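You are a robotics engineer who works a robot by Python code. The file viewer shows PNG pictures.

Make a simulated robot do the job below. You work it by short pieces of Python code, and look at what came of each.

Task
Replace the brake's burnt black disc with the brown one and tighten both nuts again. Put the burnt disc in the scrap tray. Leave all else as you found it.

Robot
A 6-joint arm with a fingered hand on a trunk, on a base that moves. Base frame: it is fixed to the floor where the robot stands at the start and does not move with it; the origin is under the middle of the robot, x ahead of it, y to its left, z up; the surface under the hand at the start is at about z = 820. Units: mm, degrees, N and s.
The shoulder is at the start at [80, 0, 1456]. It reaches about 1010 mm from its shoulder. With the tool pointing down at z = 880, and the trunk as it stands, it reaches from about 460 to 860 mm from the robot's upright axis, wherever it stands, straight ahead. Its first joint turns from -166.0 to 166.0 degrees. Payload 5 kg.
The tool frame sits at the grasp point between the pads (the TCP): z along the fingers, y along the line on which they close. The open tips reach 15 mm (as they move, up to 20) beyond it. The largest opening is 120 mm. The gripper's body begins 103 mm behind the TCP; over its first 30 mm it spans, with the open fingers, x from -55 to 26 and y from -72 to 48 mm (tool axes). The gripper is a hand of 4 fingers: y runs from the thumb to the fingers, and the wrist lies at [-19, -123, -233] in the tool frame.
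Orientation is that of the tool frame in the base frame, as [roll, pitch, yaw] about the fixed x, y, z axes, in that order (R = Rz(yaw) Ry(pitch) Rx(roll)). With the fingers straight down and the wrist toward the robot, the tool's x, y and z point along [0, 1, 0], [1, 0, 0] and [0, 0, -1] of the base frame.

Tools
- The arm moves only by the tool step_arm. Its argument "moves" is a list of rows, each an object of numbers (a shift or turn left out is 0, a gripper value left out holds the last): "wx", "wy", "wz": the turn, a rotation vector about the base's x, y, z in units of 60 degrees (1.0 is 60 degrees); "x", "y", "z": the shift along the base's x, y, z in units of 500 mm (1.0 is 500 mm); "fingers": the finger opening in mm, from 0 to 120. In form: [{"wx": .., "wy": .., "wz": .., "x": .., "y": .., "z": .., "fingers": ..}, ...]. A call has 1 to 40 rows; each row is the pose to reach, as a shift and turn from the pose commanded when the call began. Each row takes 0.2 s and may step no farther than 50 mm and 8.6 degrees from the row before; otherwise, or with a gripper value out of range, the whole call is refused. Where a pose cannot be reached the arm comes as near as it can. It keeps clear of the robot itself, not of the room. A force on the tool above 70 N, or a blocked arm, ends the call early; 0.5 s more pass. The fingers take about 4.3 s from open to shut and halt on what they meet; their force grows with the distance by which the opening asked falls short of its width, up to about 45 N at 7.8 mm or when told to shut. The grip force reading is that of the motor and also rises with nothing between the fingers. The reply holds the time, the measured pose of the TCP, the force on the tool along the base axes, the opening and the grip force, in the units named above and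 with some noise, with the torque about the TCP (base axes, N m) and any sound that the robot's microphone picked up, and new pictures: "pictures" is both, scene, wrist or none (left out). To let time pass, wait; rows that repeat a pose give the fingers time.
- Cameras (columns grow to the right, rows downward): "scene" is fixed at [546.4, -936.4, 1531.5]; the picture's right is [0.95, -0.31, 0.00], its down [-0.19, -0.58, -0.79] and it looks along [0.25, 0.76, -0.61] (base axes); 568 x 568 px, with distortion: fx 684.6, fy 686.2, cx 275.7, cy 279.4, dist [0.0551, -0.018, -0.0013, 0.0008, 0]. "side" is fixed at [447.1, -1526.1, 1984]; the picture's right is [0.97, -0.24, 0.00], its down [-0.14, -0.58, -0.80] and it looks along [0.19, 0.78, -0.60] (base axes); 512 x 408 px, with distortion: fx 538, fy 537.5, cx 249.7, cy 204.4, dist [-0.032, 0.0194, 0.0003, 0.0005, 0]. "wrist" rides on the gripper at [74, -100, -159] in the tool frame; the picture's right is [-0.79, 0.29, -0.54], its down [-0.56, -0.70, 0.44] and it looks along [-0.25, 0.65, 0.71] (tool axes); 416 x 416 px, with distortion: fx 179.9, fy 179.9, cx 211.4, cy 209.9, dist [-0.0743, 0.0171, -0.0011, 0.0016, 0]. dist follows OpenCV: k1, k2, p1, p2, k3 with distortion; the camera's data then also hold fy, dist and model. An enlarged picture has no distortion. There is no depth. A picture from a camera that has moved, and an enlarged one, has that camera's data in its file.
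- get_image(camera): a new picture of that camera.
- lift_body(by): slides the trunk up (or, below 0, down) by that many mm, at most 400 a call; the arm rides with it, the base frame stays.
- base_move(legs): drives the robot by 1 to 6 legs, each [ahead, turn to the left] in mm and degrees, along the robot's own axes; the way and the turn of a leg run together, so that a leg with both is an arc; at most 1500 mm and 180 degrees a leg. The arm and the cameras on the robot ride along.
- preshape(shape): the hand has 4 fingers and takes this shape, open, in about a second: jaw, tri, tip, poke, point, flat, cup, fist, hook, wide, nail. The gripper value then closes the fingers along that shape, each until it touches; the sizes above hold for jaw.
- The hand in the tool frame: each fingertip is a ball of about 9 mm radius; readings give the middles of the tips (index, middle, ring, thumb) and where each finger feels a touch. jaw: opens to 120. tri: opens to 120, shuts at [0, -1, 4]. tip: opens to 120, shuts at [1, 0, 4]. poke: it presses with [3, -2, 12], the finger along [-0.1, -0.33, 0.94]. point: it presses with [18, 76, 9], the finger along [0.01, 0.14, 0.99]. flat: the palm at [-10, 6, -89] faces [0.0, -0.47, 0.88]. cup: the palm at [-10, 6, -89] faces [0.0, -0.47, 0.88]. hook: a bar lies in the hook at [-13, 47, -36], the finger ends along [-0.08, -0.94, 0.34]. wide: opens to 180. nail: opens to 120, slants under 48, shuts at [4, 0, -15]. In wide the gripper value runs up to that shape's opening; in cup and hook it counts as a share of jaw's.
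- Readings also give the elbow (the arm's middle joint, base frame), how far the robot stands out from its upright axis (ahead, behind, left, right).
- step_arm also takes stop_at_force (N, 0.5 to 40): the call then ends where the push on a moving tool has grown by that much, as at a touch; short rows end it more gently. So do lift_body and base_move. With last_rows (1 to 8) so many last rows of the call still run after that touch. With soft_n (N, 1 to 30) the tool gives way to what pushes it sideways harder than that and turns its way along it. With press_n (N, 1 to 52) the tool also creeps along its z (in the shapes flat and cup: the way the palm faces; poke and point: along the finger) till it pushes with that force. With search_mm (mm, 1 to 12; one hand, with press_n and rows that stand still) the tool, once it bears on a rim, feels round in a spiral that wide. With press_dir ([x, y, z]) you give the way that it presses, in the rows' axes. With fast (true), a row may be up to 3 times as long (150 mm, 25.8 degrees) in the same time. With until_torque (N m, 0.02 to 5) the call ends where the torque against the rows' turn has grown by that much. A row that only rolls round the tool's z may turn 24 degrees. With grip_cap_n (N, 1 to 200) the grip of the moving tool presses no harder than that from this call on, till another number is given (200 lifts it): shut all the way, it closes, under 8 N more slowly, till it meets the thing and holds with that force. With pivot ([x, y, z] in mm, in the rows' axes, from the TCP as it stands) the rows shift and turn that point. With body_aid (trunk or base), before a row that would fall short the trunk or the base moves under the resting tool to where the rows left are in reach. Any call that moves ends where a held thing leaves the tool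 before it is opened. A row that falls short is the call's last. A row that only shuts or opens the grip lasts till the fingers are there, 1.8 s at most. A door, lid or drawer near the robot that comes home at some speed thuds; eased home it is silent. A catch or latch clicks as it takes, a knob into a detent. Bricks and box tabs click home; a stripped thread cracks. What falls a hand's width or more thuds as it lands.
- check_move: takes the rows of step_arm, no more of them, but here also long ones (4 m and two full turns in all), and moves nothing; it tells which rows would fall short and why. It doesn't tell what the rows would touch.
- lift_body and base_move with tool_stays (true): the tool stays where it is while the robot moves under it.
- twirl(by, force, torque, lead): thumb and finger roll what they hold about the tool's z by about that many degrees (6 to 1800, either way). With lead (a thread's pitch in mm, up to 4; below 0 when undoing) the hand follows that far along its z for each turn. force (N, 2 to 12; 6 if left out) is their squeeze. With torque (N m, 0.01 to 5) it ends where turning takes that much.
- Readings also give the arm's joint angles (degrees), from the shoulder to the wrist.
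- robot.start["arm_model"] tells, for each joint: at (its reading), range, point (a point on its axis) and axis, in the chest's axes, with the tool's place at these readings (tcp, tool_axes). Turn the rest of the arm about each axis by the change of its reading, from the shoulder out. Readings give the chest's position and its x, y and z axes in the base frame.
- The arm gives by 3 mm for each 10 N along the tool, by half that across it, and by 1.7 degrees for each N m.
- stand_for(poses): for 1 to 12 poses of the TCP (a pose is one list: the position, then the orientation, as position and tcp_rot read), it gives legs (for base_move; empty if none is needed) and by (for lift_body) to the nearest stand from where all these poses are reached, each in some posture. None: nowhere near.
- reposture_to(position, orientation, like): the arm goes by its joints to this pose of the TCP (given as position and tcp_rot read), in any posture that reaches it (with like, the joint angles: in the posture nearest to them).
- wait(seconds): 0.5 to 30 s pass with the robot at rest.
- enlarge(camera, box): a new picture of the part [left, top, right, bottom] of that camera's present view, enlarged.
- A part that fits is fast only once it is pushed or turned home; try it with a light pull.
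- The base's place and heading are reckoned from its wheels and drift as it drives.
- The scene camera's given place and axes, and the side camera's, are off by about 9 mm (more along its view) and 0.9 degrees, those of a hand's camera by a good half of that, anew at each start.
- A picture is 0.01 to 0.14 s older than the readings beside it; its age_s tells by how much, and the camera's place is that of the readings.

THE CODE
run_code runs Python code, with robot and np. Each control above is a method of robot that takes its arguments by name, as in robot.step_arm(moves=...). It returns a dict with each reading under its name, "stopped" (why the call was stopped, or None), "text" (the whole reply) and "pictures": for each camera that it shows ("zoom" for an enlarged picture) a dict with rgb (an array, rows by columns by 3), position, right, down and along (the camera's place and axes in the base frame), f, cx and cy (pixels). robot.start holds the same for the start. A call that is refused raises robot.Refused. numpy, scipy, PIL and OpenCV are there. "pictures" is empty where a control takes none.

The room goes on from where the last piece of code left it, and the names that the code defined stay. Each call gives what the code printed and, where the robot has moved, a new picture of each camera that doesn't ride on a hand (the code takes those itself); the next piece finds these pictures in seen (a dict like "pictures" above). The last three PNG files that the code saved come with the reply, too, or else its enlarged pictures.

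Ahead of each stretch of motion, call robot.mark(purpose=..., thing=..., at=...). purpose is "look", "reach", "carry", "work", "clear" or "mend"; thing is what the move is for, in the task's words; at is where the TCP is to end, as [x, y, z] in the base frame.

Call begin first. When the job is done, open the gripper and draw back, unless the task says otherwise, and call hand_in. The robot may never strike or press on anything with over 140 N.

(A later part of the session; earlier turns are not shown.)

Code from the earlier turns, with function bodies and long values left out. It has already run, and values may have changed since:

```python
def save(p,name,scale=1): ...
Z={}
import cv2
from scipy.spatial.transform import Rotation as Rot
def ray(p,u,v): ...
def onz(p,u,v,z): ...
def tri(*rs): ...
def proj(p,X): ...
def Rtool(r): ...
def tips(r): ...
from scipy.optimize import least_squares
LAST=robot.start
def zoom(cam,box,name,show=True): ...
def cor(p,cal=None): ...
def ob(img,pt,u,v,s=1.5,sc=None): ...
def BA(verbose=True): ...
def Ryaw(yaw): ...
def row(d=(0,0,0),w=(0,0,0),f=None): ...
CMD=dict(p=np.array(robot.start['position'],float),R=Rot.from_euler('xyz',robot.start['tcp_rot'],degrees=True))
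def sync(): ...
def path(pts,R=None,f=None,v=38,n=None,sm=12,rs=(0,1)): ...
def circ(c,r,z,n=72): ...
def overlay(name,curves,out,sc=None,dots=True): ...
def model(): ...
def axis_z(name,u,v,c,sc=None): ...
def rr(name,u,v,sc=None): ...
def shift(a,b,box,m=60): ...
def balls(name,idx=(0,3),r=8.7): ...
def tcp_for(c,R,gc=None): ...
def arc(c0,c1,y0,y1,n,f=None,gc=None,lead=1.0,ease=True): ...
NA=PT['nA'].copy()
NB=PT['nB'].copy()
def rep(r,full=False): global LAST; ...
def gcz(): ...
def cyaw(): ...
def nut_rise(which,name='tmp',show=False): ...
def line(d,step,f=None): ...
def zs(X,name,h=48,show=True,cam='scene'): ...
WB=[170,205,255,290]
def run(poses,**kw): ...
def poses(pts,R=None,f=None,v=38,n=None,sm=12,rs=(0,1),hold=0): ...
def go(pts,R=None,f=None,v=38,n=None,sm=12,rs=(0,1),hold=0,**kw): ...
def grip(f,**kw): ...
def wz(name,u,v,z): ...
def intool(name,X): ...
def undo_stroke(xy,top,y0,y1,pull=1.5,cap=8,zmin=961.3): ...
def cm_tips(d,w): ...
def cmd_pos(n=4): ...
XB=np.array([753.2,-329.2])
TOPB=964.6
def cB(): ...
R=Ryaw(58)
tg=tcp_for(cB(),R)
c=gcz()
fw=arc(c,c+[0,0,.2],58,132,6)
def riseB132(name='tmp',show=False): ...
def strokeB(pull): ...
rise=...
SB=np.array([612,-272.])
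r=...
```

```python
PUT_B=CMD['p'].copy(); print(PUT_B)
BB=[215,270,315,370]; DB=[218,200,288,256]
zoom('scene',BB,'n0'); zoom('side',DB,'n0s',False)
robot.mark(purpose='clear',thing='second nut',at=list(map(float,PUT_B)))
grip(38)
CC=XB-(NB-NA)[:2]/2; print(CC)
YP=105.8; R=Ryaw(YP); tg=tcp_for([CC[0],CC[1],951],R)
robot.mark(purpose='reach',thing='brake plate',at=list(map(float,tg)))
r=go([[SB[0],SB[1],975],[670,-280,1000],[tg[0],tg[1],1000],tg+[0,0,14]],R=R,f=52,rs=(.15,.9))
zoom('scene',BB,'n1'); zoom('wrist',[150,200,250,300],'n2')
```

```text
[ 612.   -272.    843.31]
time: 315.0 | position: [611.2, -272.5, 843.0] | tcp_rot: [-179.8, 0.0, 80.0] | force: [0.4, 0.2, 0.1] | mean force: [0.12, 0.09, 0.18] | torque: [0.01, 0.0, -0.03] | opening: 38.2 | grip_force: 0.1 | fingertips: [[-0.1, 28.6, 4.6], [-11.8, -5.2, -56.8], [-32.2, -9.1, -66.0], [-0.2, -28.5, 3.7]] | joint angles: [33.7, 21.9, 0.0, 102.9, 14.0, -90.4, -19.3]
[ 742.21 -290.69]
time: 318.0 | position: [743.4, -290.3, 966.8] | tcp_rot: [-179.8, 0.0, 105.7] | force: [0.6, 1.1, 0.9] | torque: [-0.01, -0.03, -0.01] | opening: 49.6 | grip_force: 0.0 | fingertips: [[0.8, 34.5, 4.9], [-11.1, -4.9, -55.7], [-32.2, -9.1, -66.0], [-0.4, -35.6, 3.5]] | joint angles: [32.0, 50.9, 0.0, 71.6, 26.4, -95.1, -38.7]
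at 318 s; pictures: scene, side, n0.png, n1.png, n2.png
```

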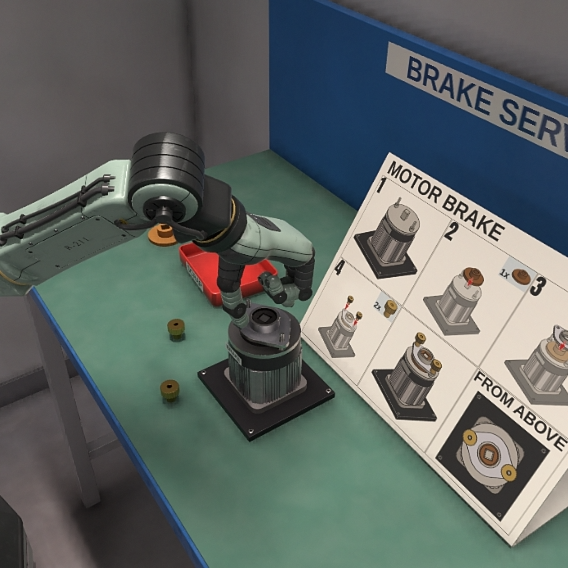

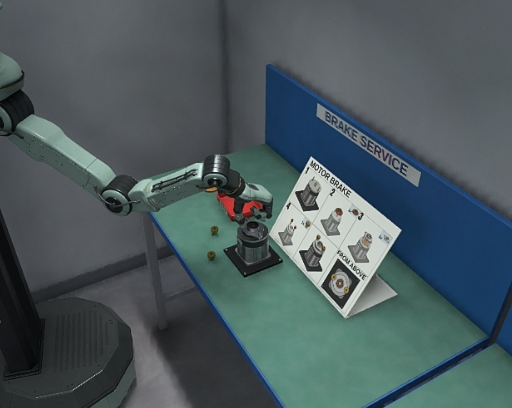

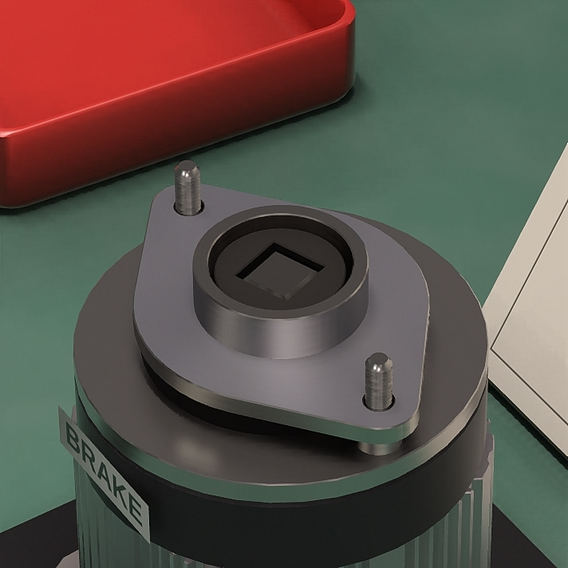

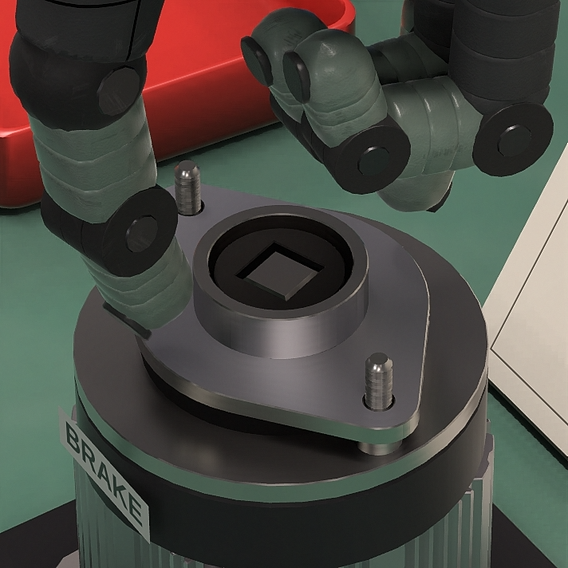

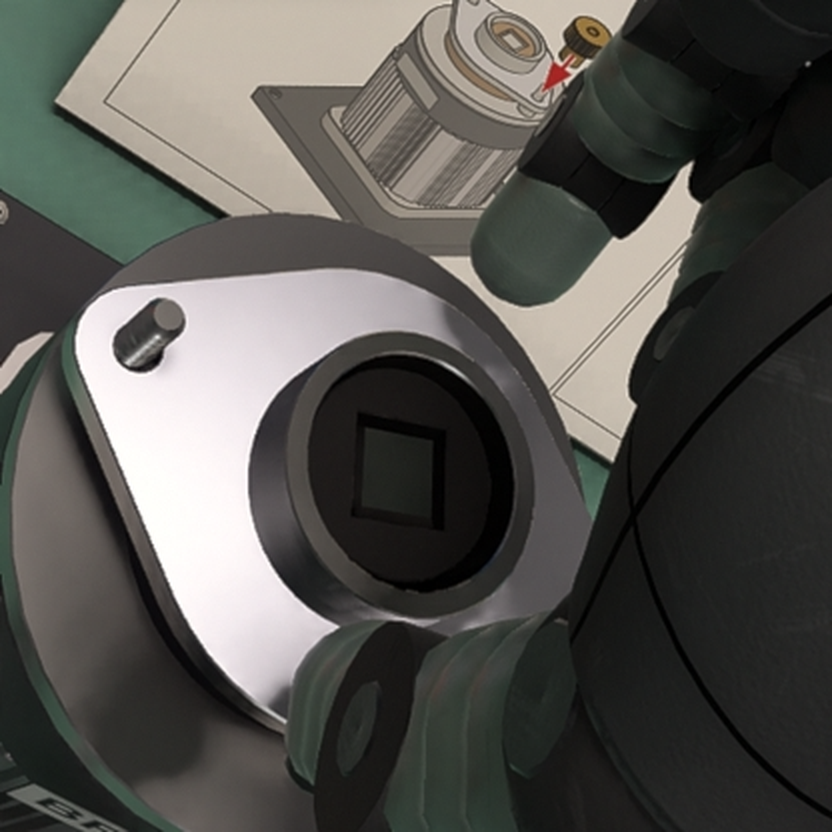

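```python
def fitcircle(obs,r,x0,fixz=None):
    # obs: list of (image, u, v) on a horizontal circle of radius r
    rays=[rr(*o) for o in obs]
    def f(x):
        z=x[2] if fixz is None else fixz
        return [np.linalg.norm((o+d*(z-o[2])/d[2])[:2]-x[:2])-(r if r else x[3]) for o,d in rays]+[1e-3*(x[2]-x0[2]),1e-4*(x[3]-15)]
    s=least_squares(f,np.r_[x0,15.]);return s.x,np.abs(s.fun).max()
X,e=tri(rr('n2',398,470),rr('n1',280,271));print('hub',X,e,intool('n2',X))
X,e=tri(rr('n2',168,317),rr('n1',186,165));print('studA',X,e,intool('n2',X))
X,e=fitcircle([('n2',286,460),('n2',395,331),('n2',534,490),('n2',425,621),('n1',192,262),('n1',280,205),('n1',367,260),('n1',282,318)],None,[742,-290,951]);print('collar',X,e,intool('n2',X[:3]))
for n,uv in (('i6',(364,461)),('m6',(369,455)),('l4',(369,459)),('h6',(367,464))):
    o,d=rr(n,*uv); o=intool(n,o); d=Rtool(Z[n]['r']).T@d; print(n,[o+d*(z-o[2])/d[2] for z in (-2,-1,0)])
for n,uv in (('n2',(528,249)),('k7',(407,289)),('j2',(407,289)),('h2',(410,286)),('g4',(429,242)),('g2',(425,251)),('f1',(514,193))):
    o,d=rr(n,*uv); o=intool(n,o); d=Rtool(Z[n]['r']).T@d; F=Z[n]['r']['fingertips'][0]; print(n,o+d*(5-o[2])/d[2],F)
overlay('n1',balls('n1'),'o1.png')
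```

```text
hub [ 742.92 -289.47  947.18] [0.03637970206830388, 0.03637970206802757] [ 0.93 -0.17 19.62]
studA [ 731.54 -251.25  951.29] [0.12180851111163746, 0.12180851111181651] [40.8  -0.8  15.51]
collar [ 742.51 -290.47  951.3    19.86] 0.2761129405593401 [ 0.08 -0.85 15.5 ]
i6 [array([ 3.79, -0.7 , -2.  ]), array([ 3.35, -0.11, -1.  ]), array([2.9 , 0.48, 0.  ])]
m6 [array([ 1.53, -1.26, -2.  ]), array([ 1.08, -0.66, -1.  ]), array([ 0.63, -0.07,  0.  ])]
l4 [array([ 0.49, -0.21, -2.  ]), array([ 0.04,  0.38, -1.  ]), array([-0.41,  0.98,  0.  ])]
h6 [array([ 3.13, -1.78, -2.  ]), array([ 2.68, -1.19, -1.  ]), array([ 2.23, -0.6 ,  0.  ])]
n2 [-0.08 34.07  5.  ] [0.8, 34.5, 4.9]
k7 [ 2.55 27.28  5.  ] [0.3, 28.6, 5.1]
j2 [ 3.35 25.91  5.  ] [0.6, 28.5, 4.6]
h2 [ 2.51 28.21  5.  ] [0.5, 28.5, 5.1]
g4 [-1.2  35.51  5.  ] [0.5, 36.2, 4.9]
g2 [ 0.41 32.46  5.  ] [-0.5, 34.0, 5.3]
f1 [ 1.17 33.63  5.  ] [1.6, 33.1, 5.2]
at 318 s; pictures: o1.png
```

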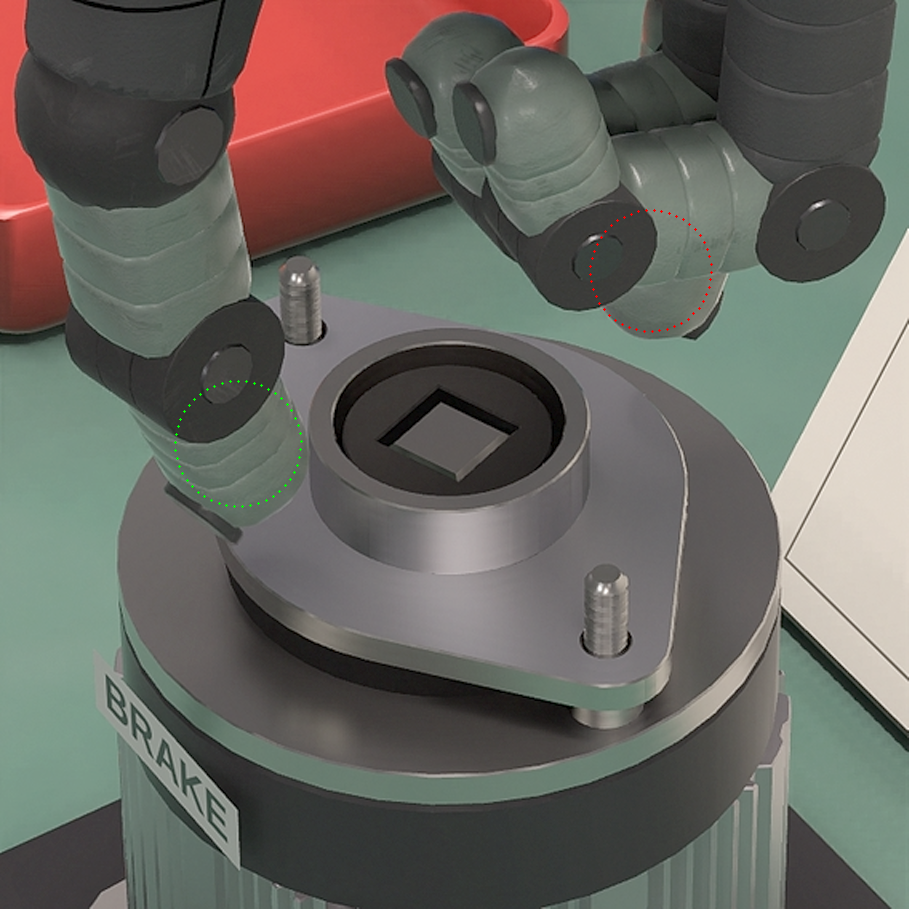

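```python
WN=[n for n in Z if Z[n]['cam']=='wrist']
def camA(p):
    A=np.array([p['right'],p['down'],p['along']],float).T;U,_,Vt=np.linalg.svd(A);return U@Vt
Ms=[Rot.from_matrix(Rtool(Z[n]['r']).T@camA(Z[n])) for n in WN]; ts=[intool(n,Z[n]['position']) for n in WN]
MR=Rot.concatenate(Ms).mean(); MT=np.mean(ts,0); print(MT,np.std(ts,0))
def campose(n):
    R=camA(Z[n])@MR.as_matrix().T; return np.array(Z[n]['position'])-R@MT,R
for n in WN:
    p,R=campose(n); print(n,p,Rot.from_matrix(R).as_euler('xyz',degrees=True),p-Z[n]['r']['position'],Z[n]['r']['tcp_rot'])
print(CMD['p'])
```

```text
[  72.9   -99.66 -159.41] [1.18 0.86 0.99]
d3 [ 593.46   55.71 1147.21] [179.88   0.02  89.98] [-0.04 -1.59 -0.39] [179.9, -0.1, 89.9]
e1 [ 593.46   55.71 1147.21] [179.88   0.02  89.98] [-0.04 -1.59 -0.39] [179.9, -0.1, 89.9]
e2 [ 593.46   55.71 1147.21] [179.88   0.02  89.98] [-0.04 -1.59 -0.39] [179.9, -0.1, 89.9]
W0 [ 593.46   55.71 1147.21] [179.88   0.02  89.98] [-0.04 -1.59 -0.39] [179.9, -0.1, 89.9]
W1 [ 731.04 -251.04 1002.  ] [-179.97   -0.03   90.04] [0.84 0.76 2.1 ] [180.0, -0.1, 89.9]
f1 [ 731.04 -251.04 1002.  ] [-179.97   -0.03   90.04] [0.84 0.76 2.1 ] [180.0, -0.1, 89.9]
f2 [ 731.04 -251.04 1002.  ] [-179.97   -0.03   90.04] [0.84 0.76 2.1 ] [180.0, -0.1, 89.9]
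g2 [ 732.57 -252.27  968.96] [-179.76    0.23   89.98] [-0.33 -0.47 -0.84] [-179.7, 0.3, 90.1]
g4 [ 734.06 -249.65  962.49] [178.64   0.32 120.1 ] [ 0.56 -1.15  0.79] [178.7, 0.3, 120.2]
h2 [ 732.01 -250.8   967.34] [-179.96   -0.07   30.09] [1.71 0.6  0.34] [-180.0, 0.1, 30.2]
h4 [ 731.62 -252.57  968.24] [179.94   0.27 125.  ] [-0.78 -1.37 -1.06] [179.9, 0.4, 125.0]
h6 [ 730.86 -251.03  969.23] [179.7    0.32 125.17] [-1.24  0.57 -0.77] [179.7, 0.2, 125.1]
i2 [ 732.21 -250.87  985.66] [179.83   0.29 124.99] [-0.29 -0.67  0.86] [179.7, 0.3, 125.0]
i4 [ 645.15 -149.86  852.02] [-179.93   -0.19   90.46] [ 1.05 -0.56 -0.18] [180.0, 0.0, 90.5]
i6 [ 644.74 -149.5   843.03] [179.87  -0.14  89.94] [-0.26  1.8   0.13] [179.9, -0.1, 90.0]
i8 [ 644.88 -149.49  842.78] [179.9   -0.15  89.94] [-0.22  1.81  0.18] [179.9, -0.1, 90.0]
j2 [ 753.69 -328.53  977.54] [-179.88   -0.11   60.34] [ 0.59  1.77 -1.06] [-179.8, 0.0, 60.5]
j3 [ 753.2  -328.99  963.78] [-179.98   -0.06   60.35] [1.4  0.31 0.48] [-179.9, 0.1, 60.4]
j5 [ 753.28 -329.48  963.47] [179.93   0.21  67.95] [ 0.28 -0.18 -0.63] [179.9, 0.2, 68.1]
k3 [ 753.27 -328.59  966.43] [179.66   0.12 107.93] [0.57 0.41 0.33] [179.5, 0.1, 108.0]
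k5 [ 760.21 -320.44  966.03] [-179.86   -0.49   56.1 ] [ 1.81  0.76 -1.07] [-179.8, -0.5, 56.1]
k7 [ 751.82 -331.81  982.17] [179.87   0.44  58.19] [ 1.12  0.79 -0.33] [179.8, 0.4, 58.2]
l0 [ 754.57 -330.09  963.99] [-179.97   -0.19   58.18] [ 1.47  0.01 -0.71] [179.9, -0.1, 58.2]
l2 [ 753.78 -330.54  963.64] [-179.87    0.23  132.03] [-1.12 -1.64  0.04] [-179.9, 0.2, 132.0]
l4 [ 753.63 -330.09  970.74] [-179.84    0.11  131.92] [ 0.23 -0.99  0.44] [-179.8, 0.1, 131.9]
m2 [ 754.55 -330.92  984.99] [-179.84    0.07  131.91] [ 1.05 -1.32 -0.91] [-179.8, 0.1, 131.9]
m2b [ 754.55 -330.92  984.99] [-179.84    0.07  131.91] [ 1.05 -1.32 -0.91] [-179.8, 0.1, 131.9]
m6 [ 610.15 -273.22  841.81] [-179.86    0.05   80.1 ] [-0.95 -0.72 -1.49] [-179.8, 0.0, 80.0]
n2 [ 742.24 -290.8   968.44] [-179.96    0.09  105.69] [-1.16 -0.5   1.64] [-179.8, 0.0, 105.7]
[ 742.82 -291.03  968.8 ]
at 318 s; pictures: none, as the robot has not moved
```

```python
MT=np.array([73.6,-99.8,-159.2])
def intool(n,X):
    p,R=campose(n); return R.T@(np.array(X)-p)
def truepose(name='tp'):
    w=robot.get_image(camera='wrist')['pictures']['wrist']; w['cam']='wrist'; w['r']=LAST; Z[name]=w
    p,R=campose(name); return p,Rot.from_matrix(R)
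def tp():
    p,R=truepose(); print('true',p,R.as_euler('xyz',degrees=True),'cmd',CMD['p'],CMD['R'].as_euler('xyz',degrees=True))
WP=[140,190,250,300]
p=CMD['p']
r=run(poses([[p[0],p[1]-.3,954.7]],f=45,n=5),stop_at_force=2.5)
tp()
zoom('scene',BB,'n3')
r=grip(30,grip_cap_n=12)
tp()
zoom('scene',BB,'n4'); zoom('wrist',WP,'n5')
```

```text
time: 319.3 | position: [743.6, -291.5, 955.1] | tcp_rot: [-179.8, 0.0, 105.7] | force: [0.6, 1.2, 0.8] | torque: [-0.04, 0.02, -0.02] | opening: 45.4 | grip_force: 0.0 | fingertips: [[-0.5, 32.4, 5.3], [-10.7, -4.9, -54.7], [-32.2, -9.1, -66.0], [0.0, -31.4, 4.4]] | joint angles: [32.0, 50.1, 0.0, 70.9, 26.4, -93.7, -39.3]
true [ 743.78 -292.55  954.19] [-179.9     0.05  105.6 ] cmd [ 742.82 -291.33  954.7 ] [180.    0.  105.8]
time: 320.4 | position: [743.7, -291.5, 955.2] | tcp_rot: [-179.8, 0.0, 105.7] | force: [0.9, 0.0, -0.7] | mean force: [0.31, 0.64, 0.01] | torque: [-0.04, -0.01, 0.01] | opening: 41.4 | grip_force: 11.8 | fingertips: [[-1.0, 31.0, 5.3], [-10.4, -5.7, -62.4], [-33.0, -7.9, -70.5], [-0.2, -31.1, 4.1]] | touch: [[-1.3, 32.9, 15.4], -, -, [1.5, -35.2, 15.5]] | joint angles: [32.0, 50.1, 0.0, 70.9, 26.4, -93.7, -39.4]
true [ 743.87 -292.42  954.34] [-179.92    0.06  105.63] cmd [ 742.82 -291.33  954.7 ] [180.    0.  105.8]
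at 320 s; pictures: scene, side, n3.png, n4.png, n5.png
```

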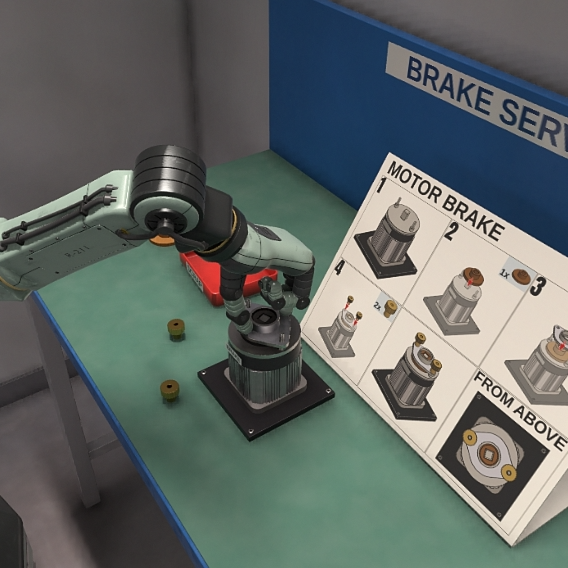

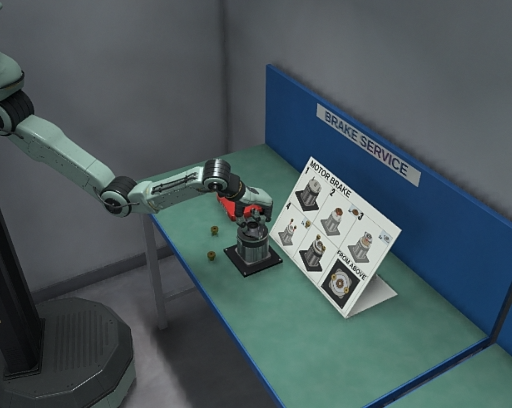

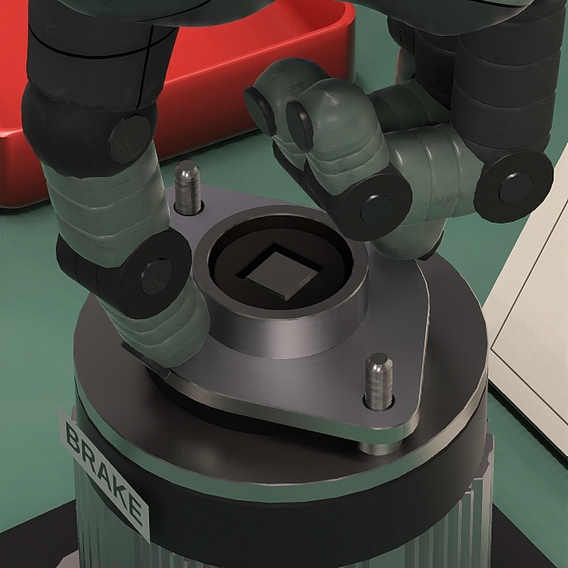

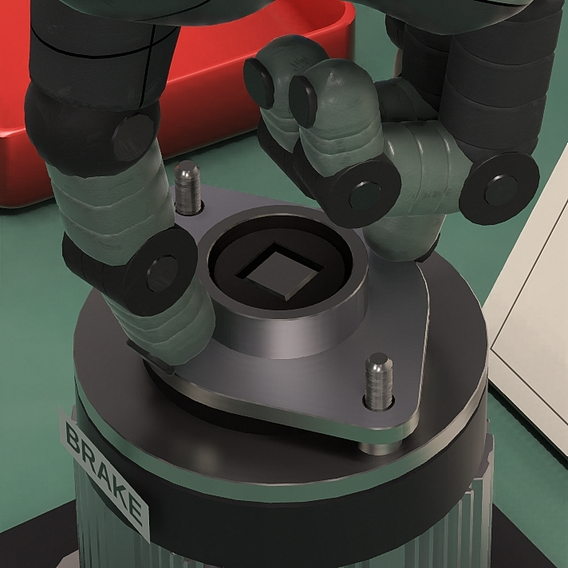

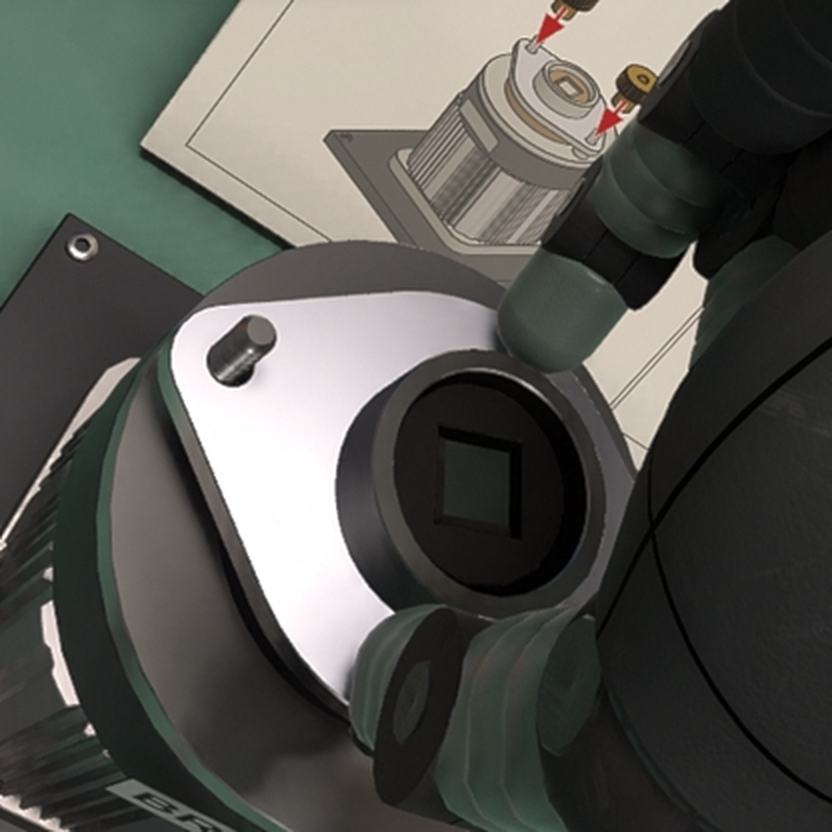

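```python
robot.mark(purpose='mend',thing='brake plate',at=[742.3,-290.6,955.8])
p=CMD['p'].copy(); q=p+[-.5,.7,1.1]
r=run([(p,CMD['R'],44),(q,CMD['R'],44),(q,CMD['R'],44),(q,CMD['R'],30)],grip_cap_n=12)
tp()
zoom('scene',BB,'n4'); zoom('wrist',WP,'n5')
```

```text
time: 322.2 | position: [742.1, -291.4, 954.5] | tcp_rot: [-179.8, 0.0, 105.7] | force: [-0.5, -0.3, 0.8] | mean force: [-0.05, -0.26, 0.52] | torque: [0.04, 0.03, 0.0] | opening: 40.7 | grip_force: 11.1 | fingertips: [[-1.0, 31.0, 5.3], [-11.1, -4.4, -62.9], [-33.2, -8.5, -72.0], [0.4, -27.7, 3.0]] | touch: [[0.1, 34.0, 15.5], -, -, [1.8, -23.1, 6.1]] | joint angles: [32.0, 50.1, 0.0, 71.2, 26.4, -93.9, -39.3]
true [ 742.15 -291.9   954.79] [-179.78   -0.02  105.78] cmd [ 742.32 -290.63  955.8 ] [180.    0.  105.8]
at 322 s; pictures: scene, side, n4.png, n5.png
```

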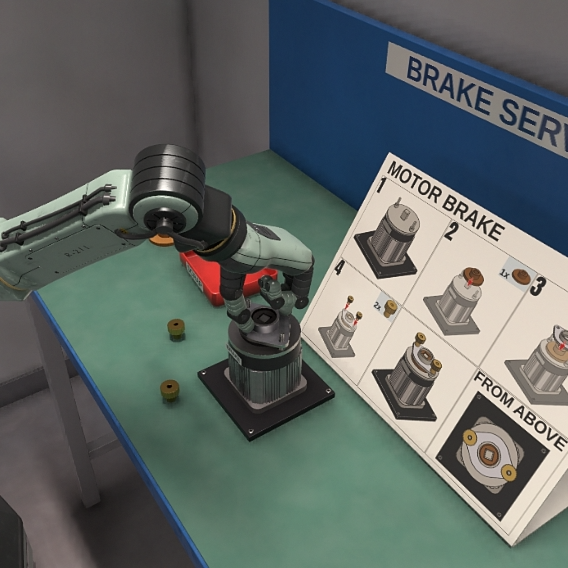

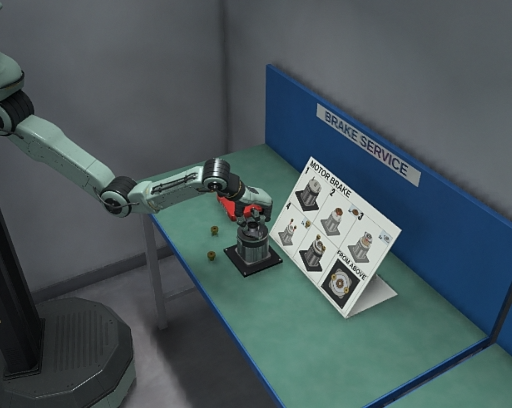

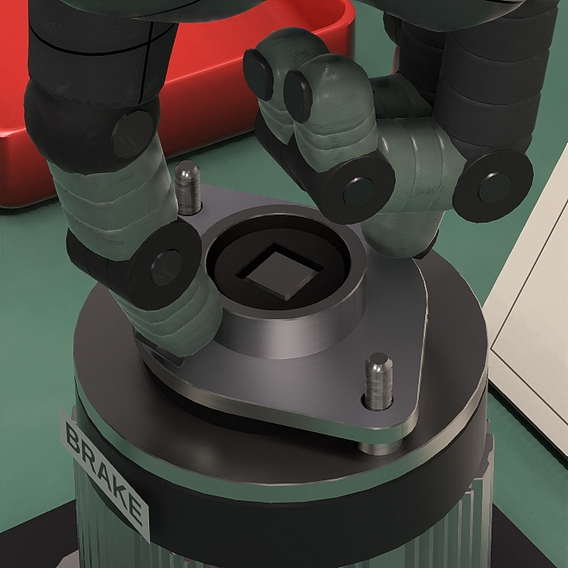

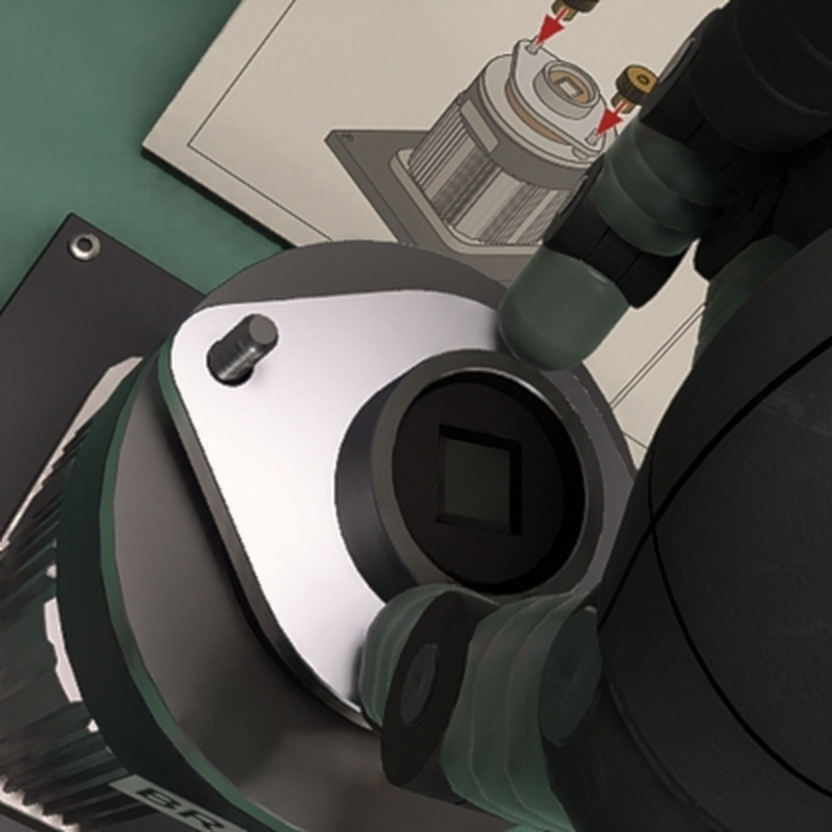

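```python
p=CMD['p'].copy(); q=p+[0,.3,.7]; RP=Rot.from_euler('xyz',[179.1,0,YP],degrees=True)
r=run([(p,CMD['R'],44),(q,RP,44),(q,RP,44),(q,RP,44),(q,RP,30)],grip_cap_n=12)
tp()
zoom('scene',BB,'n4'); zoom('wrist',WP,'n5')
```

```text
time: 324.3 | position: [742.0, -289.9, 955.1] | tcp_rot: [179.3, -0.1, 105.8] | force: [-0.5, -0.7, -0.2] | mean force: [-0.15, -0.26, 0.09] | torque: [0.03, -0.02, -0.02] | opening: 36.2 | grip_force: 11.9 | fingertips: [[0.6, 27.5, 4.9], [-11.6, -3.6, -64.0], [-33.5, -7.7, -73.2], [0.2, -27.6, 3.2]] | touch: [[0.5, 21.1, 5.0], -, -, [0.7, -19.7, 3.9]] | joint angles: [32.2, 49.7, 0.0, 71.8, 27.0, -93.8, -39.2]
true [ 740.97 -291.47  956.1 ] [179.43  -0.16 105.66] cmd [ 742.32 -290.33  956.5 ] [179.1   0.  105.8]
at 324 s; pictures: scene, side, n4.png, n5.png
```

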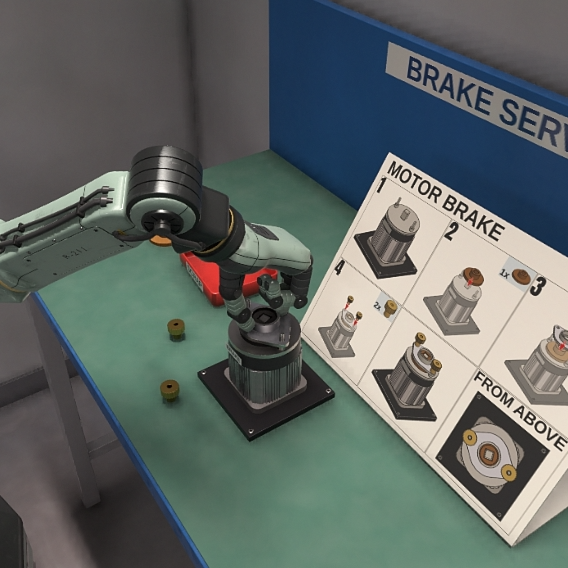

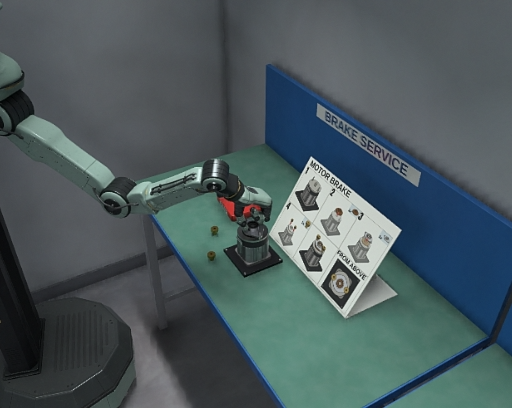

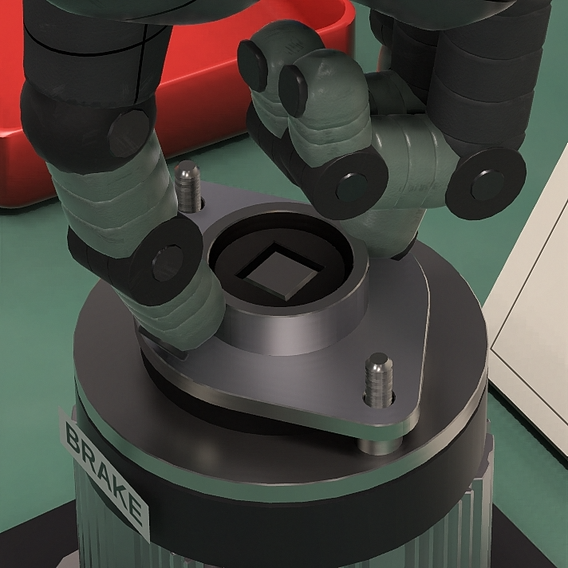

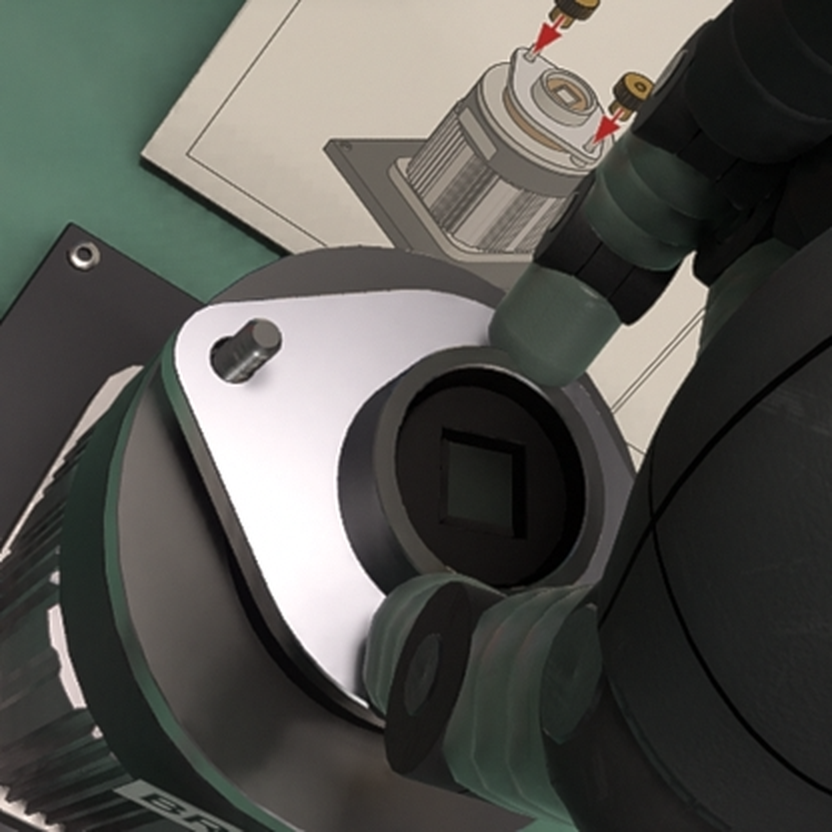

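```python
SP=np.array([615,-45.])
PLATE_GRIP=CMD['p'].copy()
robot.mark(purpose='carry',thing='brake plate',at=[615,-45,842])
r=go([CMD['p']+[0,0,22]],n=6,stop_at_force=6)
tp()
zoom('scene',BB,'n6'); zoom('wrist',WP,'n7'); zoom('side',DB,'n8',False)
```

```text
time: 325.9 | position: [742.7, -291.8, 977.8] | tcp_rot: [179.1, 0.1, 105.8] | force: [-0.4, 0.5, -0.9] | torque: [-0.01, -0.02, -0.01] | opening: 35.6 | grip_force: 11.7 | fingertips: [[0.6, 27.5, 4.9], [-10.3, -2.6, -68.3], [-32.5, -4.4, -77.0], [0.2, -27.6, 3.2]] | touch: [[0.9, 20.9, 4.8], -, -, [0.5, -18.2, 4.2]] | joint angles: [32.3, 51.0, 0.0, 73.1, 27.2, -95.7, -38.2]
true [ 742.73 -292.11  979.09] [179.06   0.1  105.65] cmd [ 742.32 -290.33  978.5 ] [179.1  -0.  105.8]
at 326 s; pictures: scene, side, n6.png, n7.png
```

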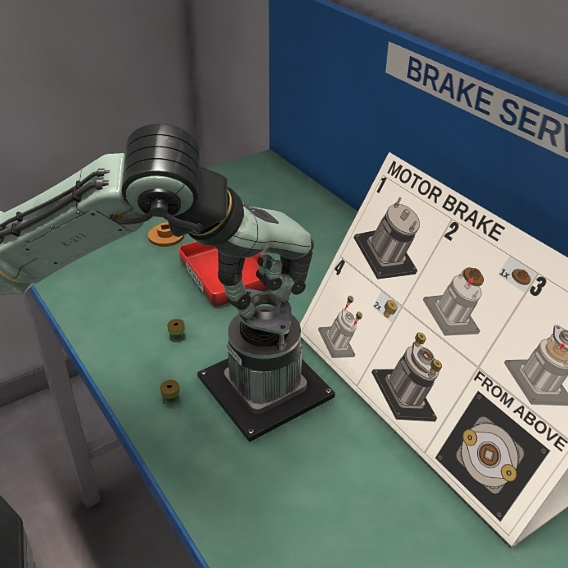

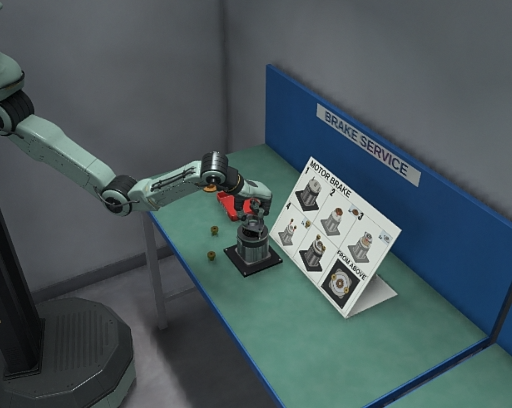

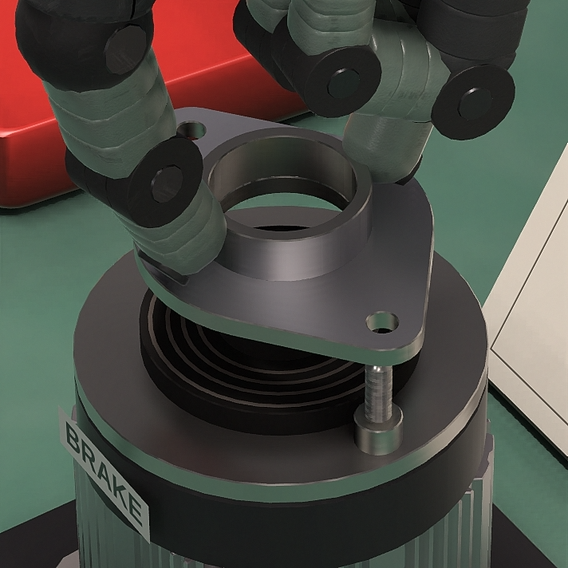

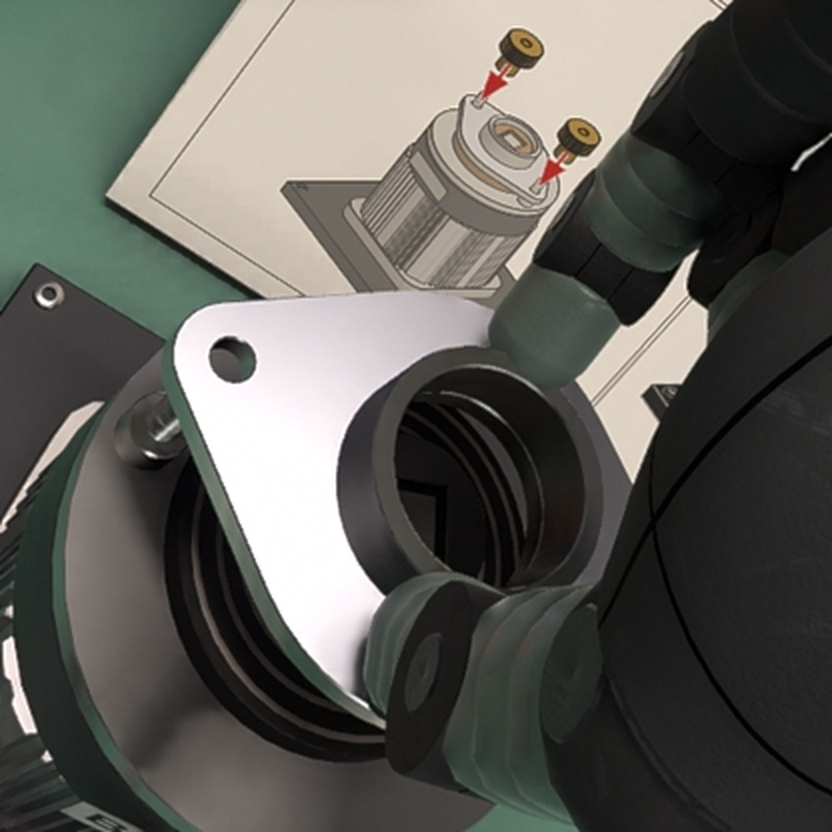

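```python
def chk(ps):
    rows=[row(p-CMD['p'],(R*CMD['R'].inv()).as_rotvec(degrees=True)) for p,R,f in ps]
    t=robot.check_move(moves=rows)['text'].split('\n')[0]; print(t); return t.startswith('every')
p=CMD['p']
ps=poses([p+[0,0,8],[695,-195,982],[SP[0],SP[1],895],[SP[0],SP[1],847]],v=32)
if chk(ps):
    r=run(ps)
    if not r['stopped']: r=run(line([0,0,-12],1.5),stop_at_force=2)
    tp(); zs([SP[0],SP[1],835],'p1'); zoom('wrist',WP,'p2'); zoom('scene',BB,'p3')
```

```text
every row is in reach
time: 329.9 | position: [615.3, -44.1, 847.3] | tcp_rot: [179.1, 0.1, 105.8] | force: [0.4, 0.2, -1.5] | torque: [-0.02, 0.01, 0.01] | opening: 35.2 | grip_force: 12.0 | fingertips: [[0.6, 27.5, 4.9], [-10.3, -2.6, -68.3], [-32.5, -4.4, -77.0], [0.2, -27.6, 3.2]] | touch: [[0.4, 21.4, 4.4], -, -, [1.4, -19.4, 4.1]] | joint angles: [13.2, 14.8, 0.0, 114.3, 17.2, -94.6, -22.1]
time: 331.7 | position: [615.6, -43.3, 841.5] | tcp_rot: [179.1, 0.1, 105.8] | force: [0.9, -0.6, -1.9] | torque: [0.02, -0.02, 0.01] | opening: 34.3 | grip_force: 12.2 | fingertips: [[0.6, 27.5, 4.9], [-10.3, -2.6, -68.3], [-32.5, -4.4, -77.0], [-0.4, -25.9, 3.4]] | touch: [[1.1, 21.7, 5.1], -, -, [0.8, -18.8, 3.4]] | joint angles: [13.1, 14.4, 0.0, 113.8, 17.1, -93.7, -22.3] | stopped in row 6: the force on the tool changed by as much as was asked; the commanded pose now lies on the row's line, as far along as the tool got
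STOPPED: stopped in row 6: the force on the tool changed by as much as was asked; the commanded pose now lies on the row's line, as far along as the tool got
true [615.7  -45.98 841.56] [179.07   0.17 105.71] cmd [615.   -45.   841.49] [179.1  -0.  105.8]
at 332 s; pictures: scene, side, p1.png, p2.png, p3.png
```

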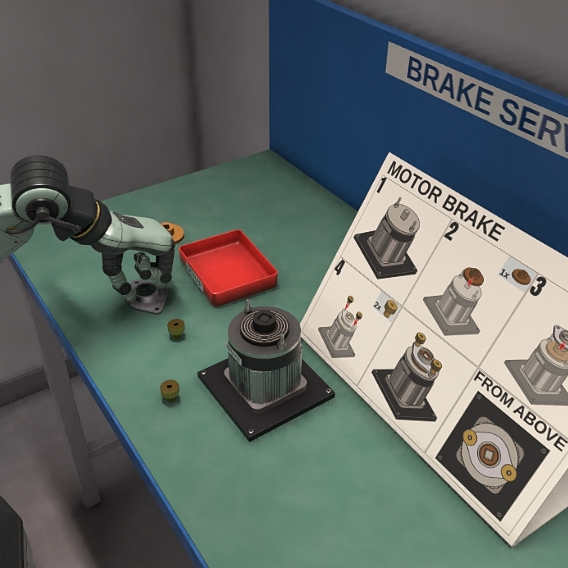

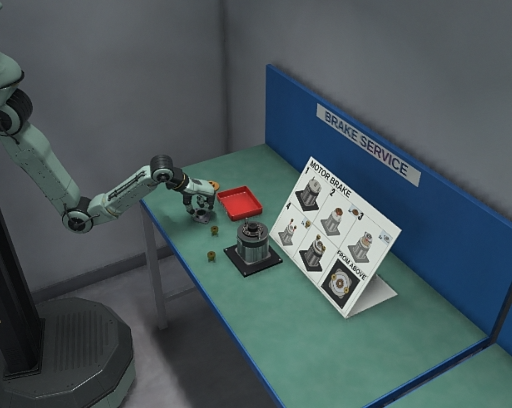

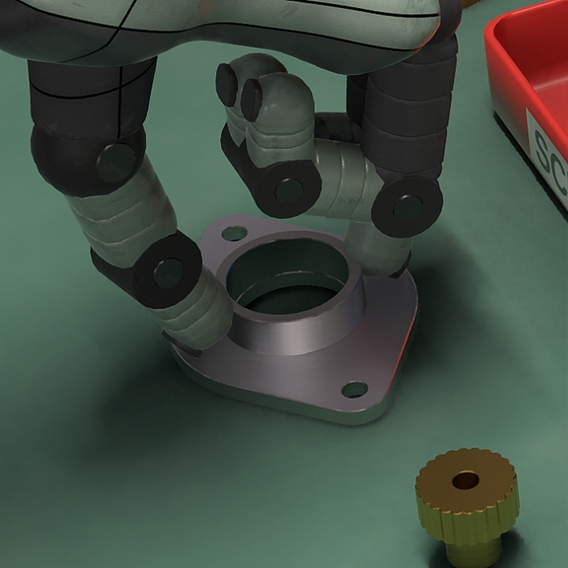

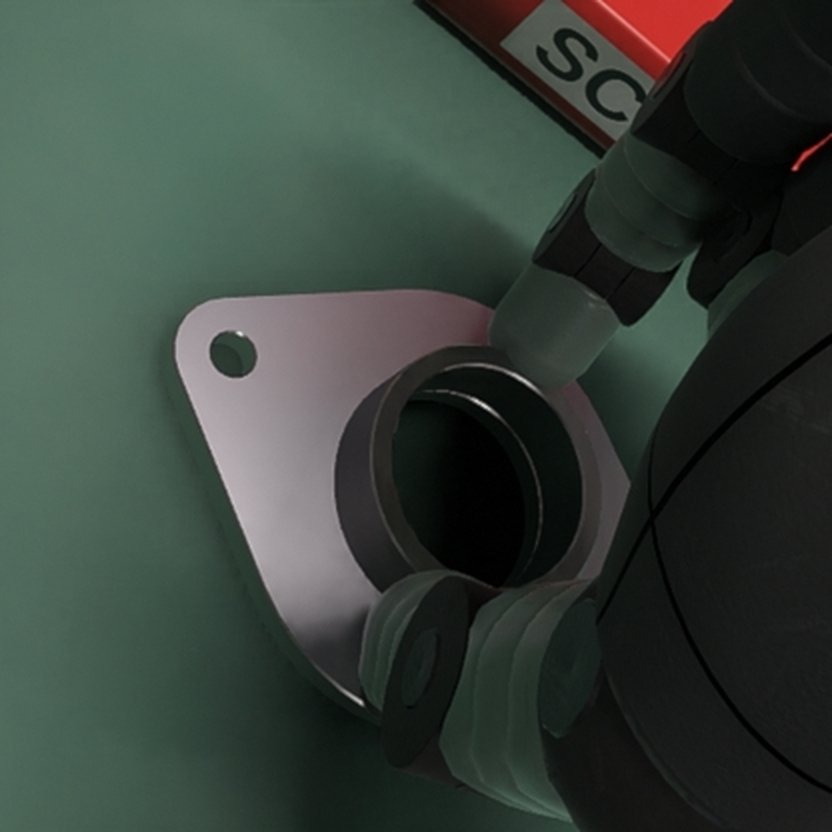

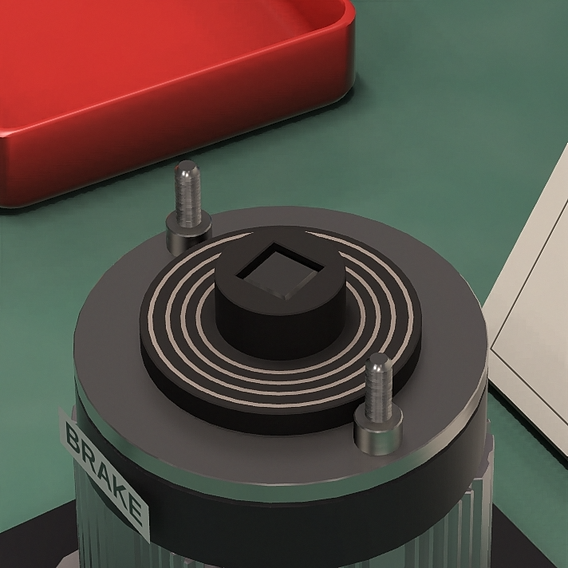

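```python
TR=np.array([onz(cor('d3'),u,v,847) for u,v in ((241,112),(368,167),(349,281),(199,231))]); print(TR,TR.mean(0))
robot.mark(purpose='clear',thing='brake plate',at=[615,-45,841])
q=CMD['p']+[0,0,-.7]
r=run([(q,CMD['R'],None),(q,CMD['R'],48)])
PUT_P=CMD['p'].copy(); tp(); zs([SP[0],SP[1],835],'p4',show=False); zoom('wrist',WP,'p5',False)
tg=np.array([742.4,-289.8,950.5])
robot.mark(purpose='reach',thing='burnt black disc',at=list(map(float,tg)))
r=go([[SP[0],SP[1],890],[690,-190,990],[tg[0],tg[1],992],tg+[0,0,7]],f=41)
if not r['stopped']: r=run(line([0,0,-8],1.6),stop_at_force=2)
tp(); zoom('scene',BB,'q1'); zoom('wrist',WP,'q2')
```

```text
[[ 803.02   62.2   847.  ]
 [ 832.68  -86.48  847.  ]
 [ 710.57 -105.72  847.  ]
 [ 681.07   42.83  847.  ]] [756.84 -21.79 847.  ]
time: 333.4 | position: [615.4, -44.1, 839.1] | tcp_rot: [179.1, 0.1, 105.8] | force: [0.0, -0.5, -0.4] | torque: [-0.01, 0.02, -0.02] | opening: 49.3 | grip_force: 0.0 | fingertips: [[0.3, 34.1, 4.3], [-12.3, -4.2, -56.6], [-32.9, -8.1, -66.3], [-0.4, -34.2, 3.3]] | joint angles: [13.1, 14.2, 0.0, 113.8, 17.1, -93.4, -22.4]
true [616.27 -44.95 838.83] [179.08   0.15 105.7 ] cmd [615.   -45.   840.79] [179.1  -0.  105.8]
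time: 337.3 | position: [742.8, -289.0, 955.2] | tcp_rot: [179.1, 0.1, 105.8] | force: [0.2, -0.2, -0.1] | torque: [-0.01, -0.02, 0.03] | opening: 43.2 | grip_force: 0.1 | fingertips: [[-0.2, 30.0, 4.9], [-10.9, -4.9, -55.0], [-33.2, -8.5, -65.5], [-0.3, -31.1, 2.8]] | joint angles: [32.2, 49.4, 0.0, 72.5, 27.1, -93.7, -39.1]
time: 339.8 | position: [742.5, -290.1, 948.7] | tcp_rot: [179.1, 0.1, 105.8] | force: [-0.4, 0.6, 1.6] | torque: [-0.03, 0.04, 0.0] | opening: 40.4 | grip_force: 8.0 | fingertips: [[-0.2, 30.0, 4.9], [-11.3, -3.8, -66.8], [-33.3, -7.1, -74.6], [-1.0, -29.8, 4.3]] | touch: [[-1.2, 31.0, 14.5], -, -, [-0.1, -32.9, 14.9]] | joint angles: [32.2, 49.0, 0.0, 71.7, 27.0, -92.7, -39.6] | stopped in row 5: the force on the tool changed by as much as was asked; the commanded pose now lies on the row's line, as far along as the tool got
STOPPED: stopped in row 5: the force on the tool changed by as much as was asked; the commanded pose now lies on the row's line, as far along as the tool got
true [ 742.98 -292.2   947.9 ] [179.13   0.12 105.66] cmd [ 742.4 -289.8  949.5] [179.1  -0.  105.8]
at 340 s; pictures: scene, side, q1.png, q2.png
```

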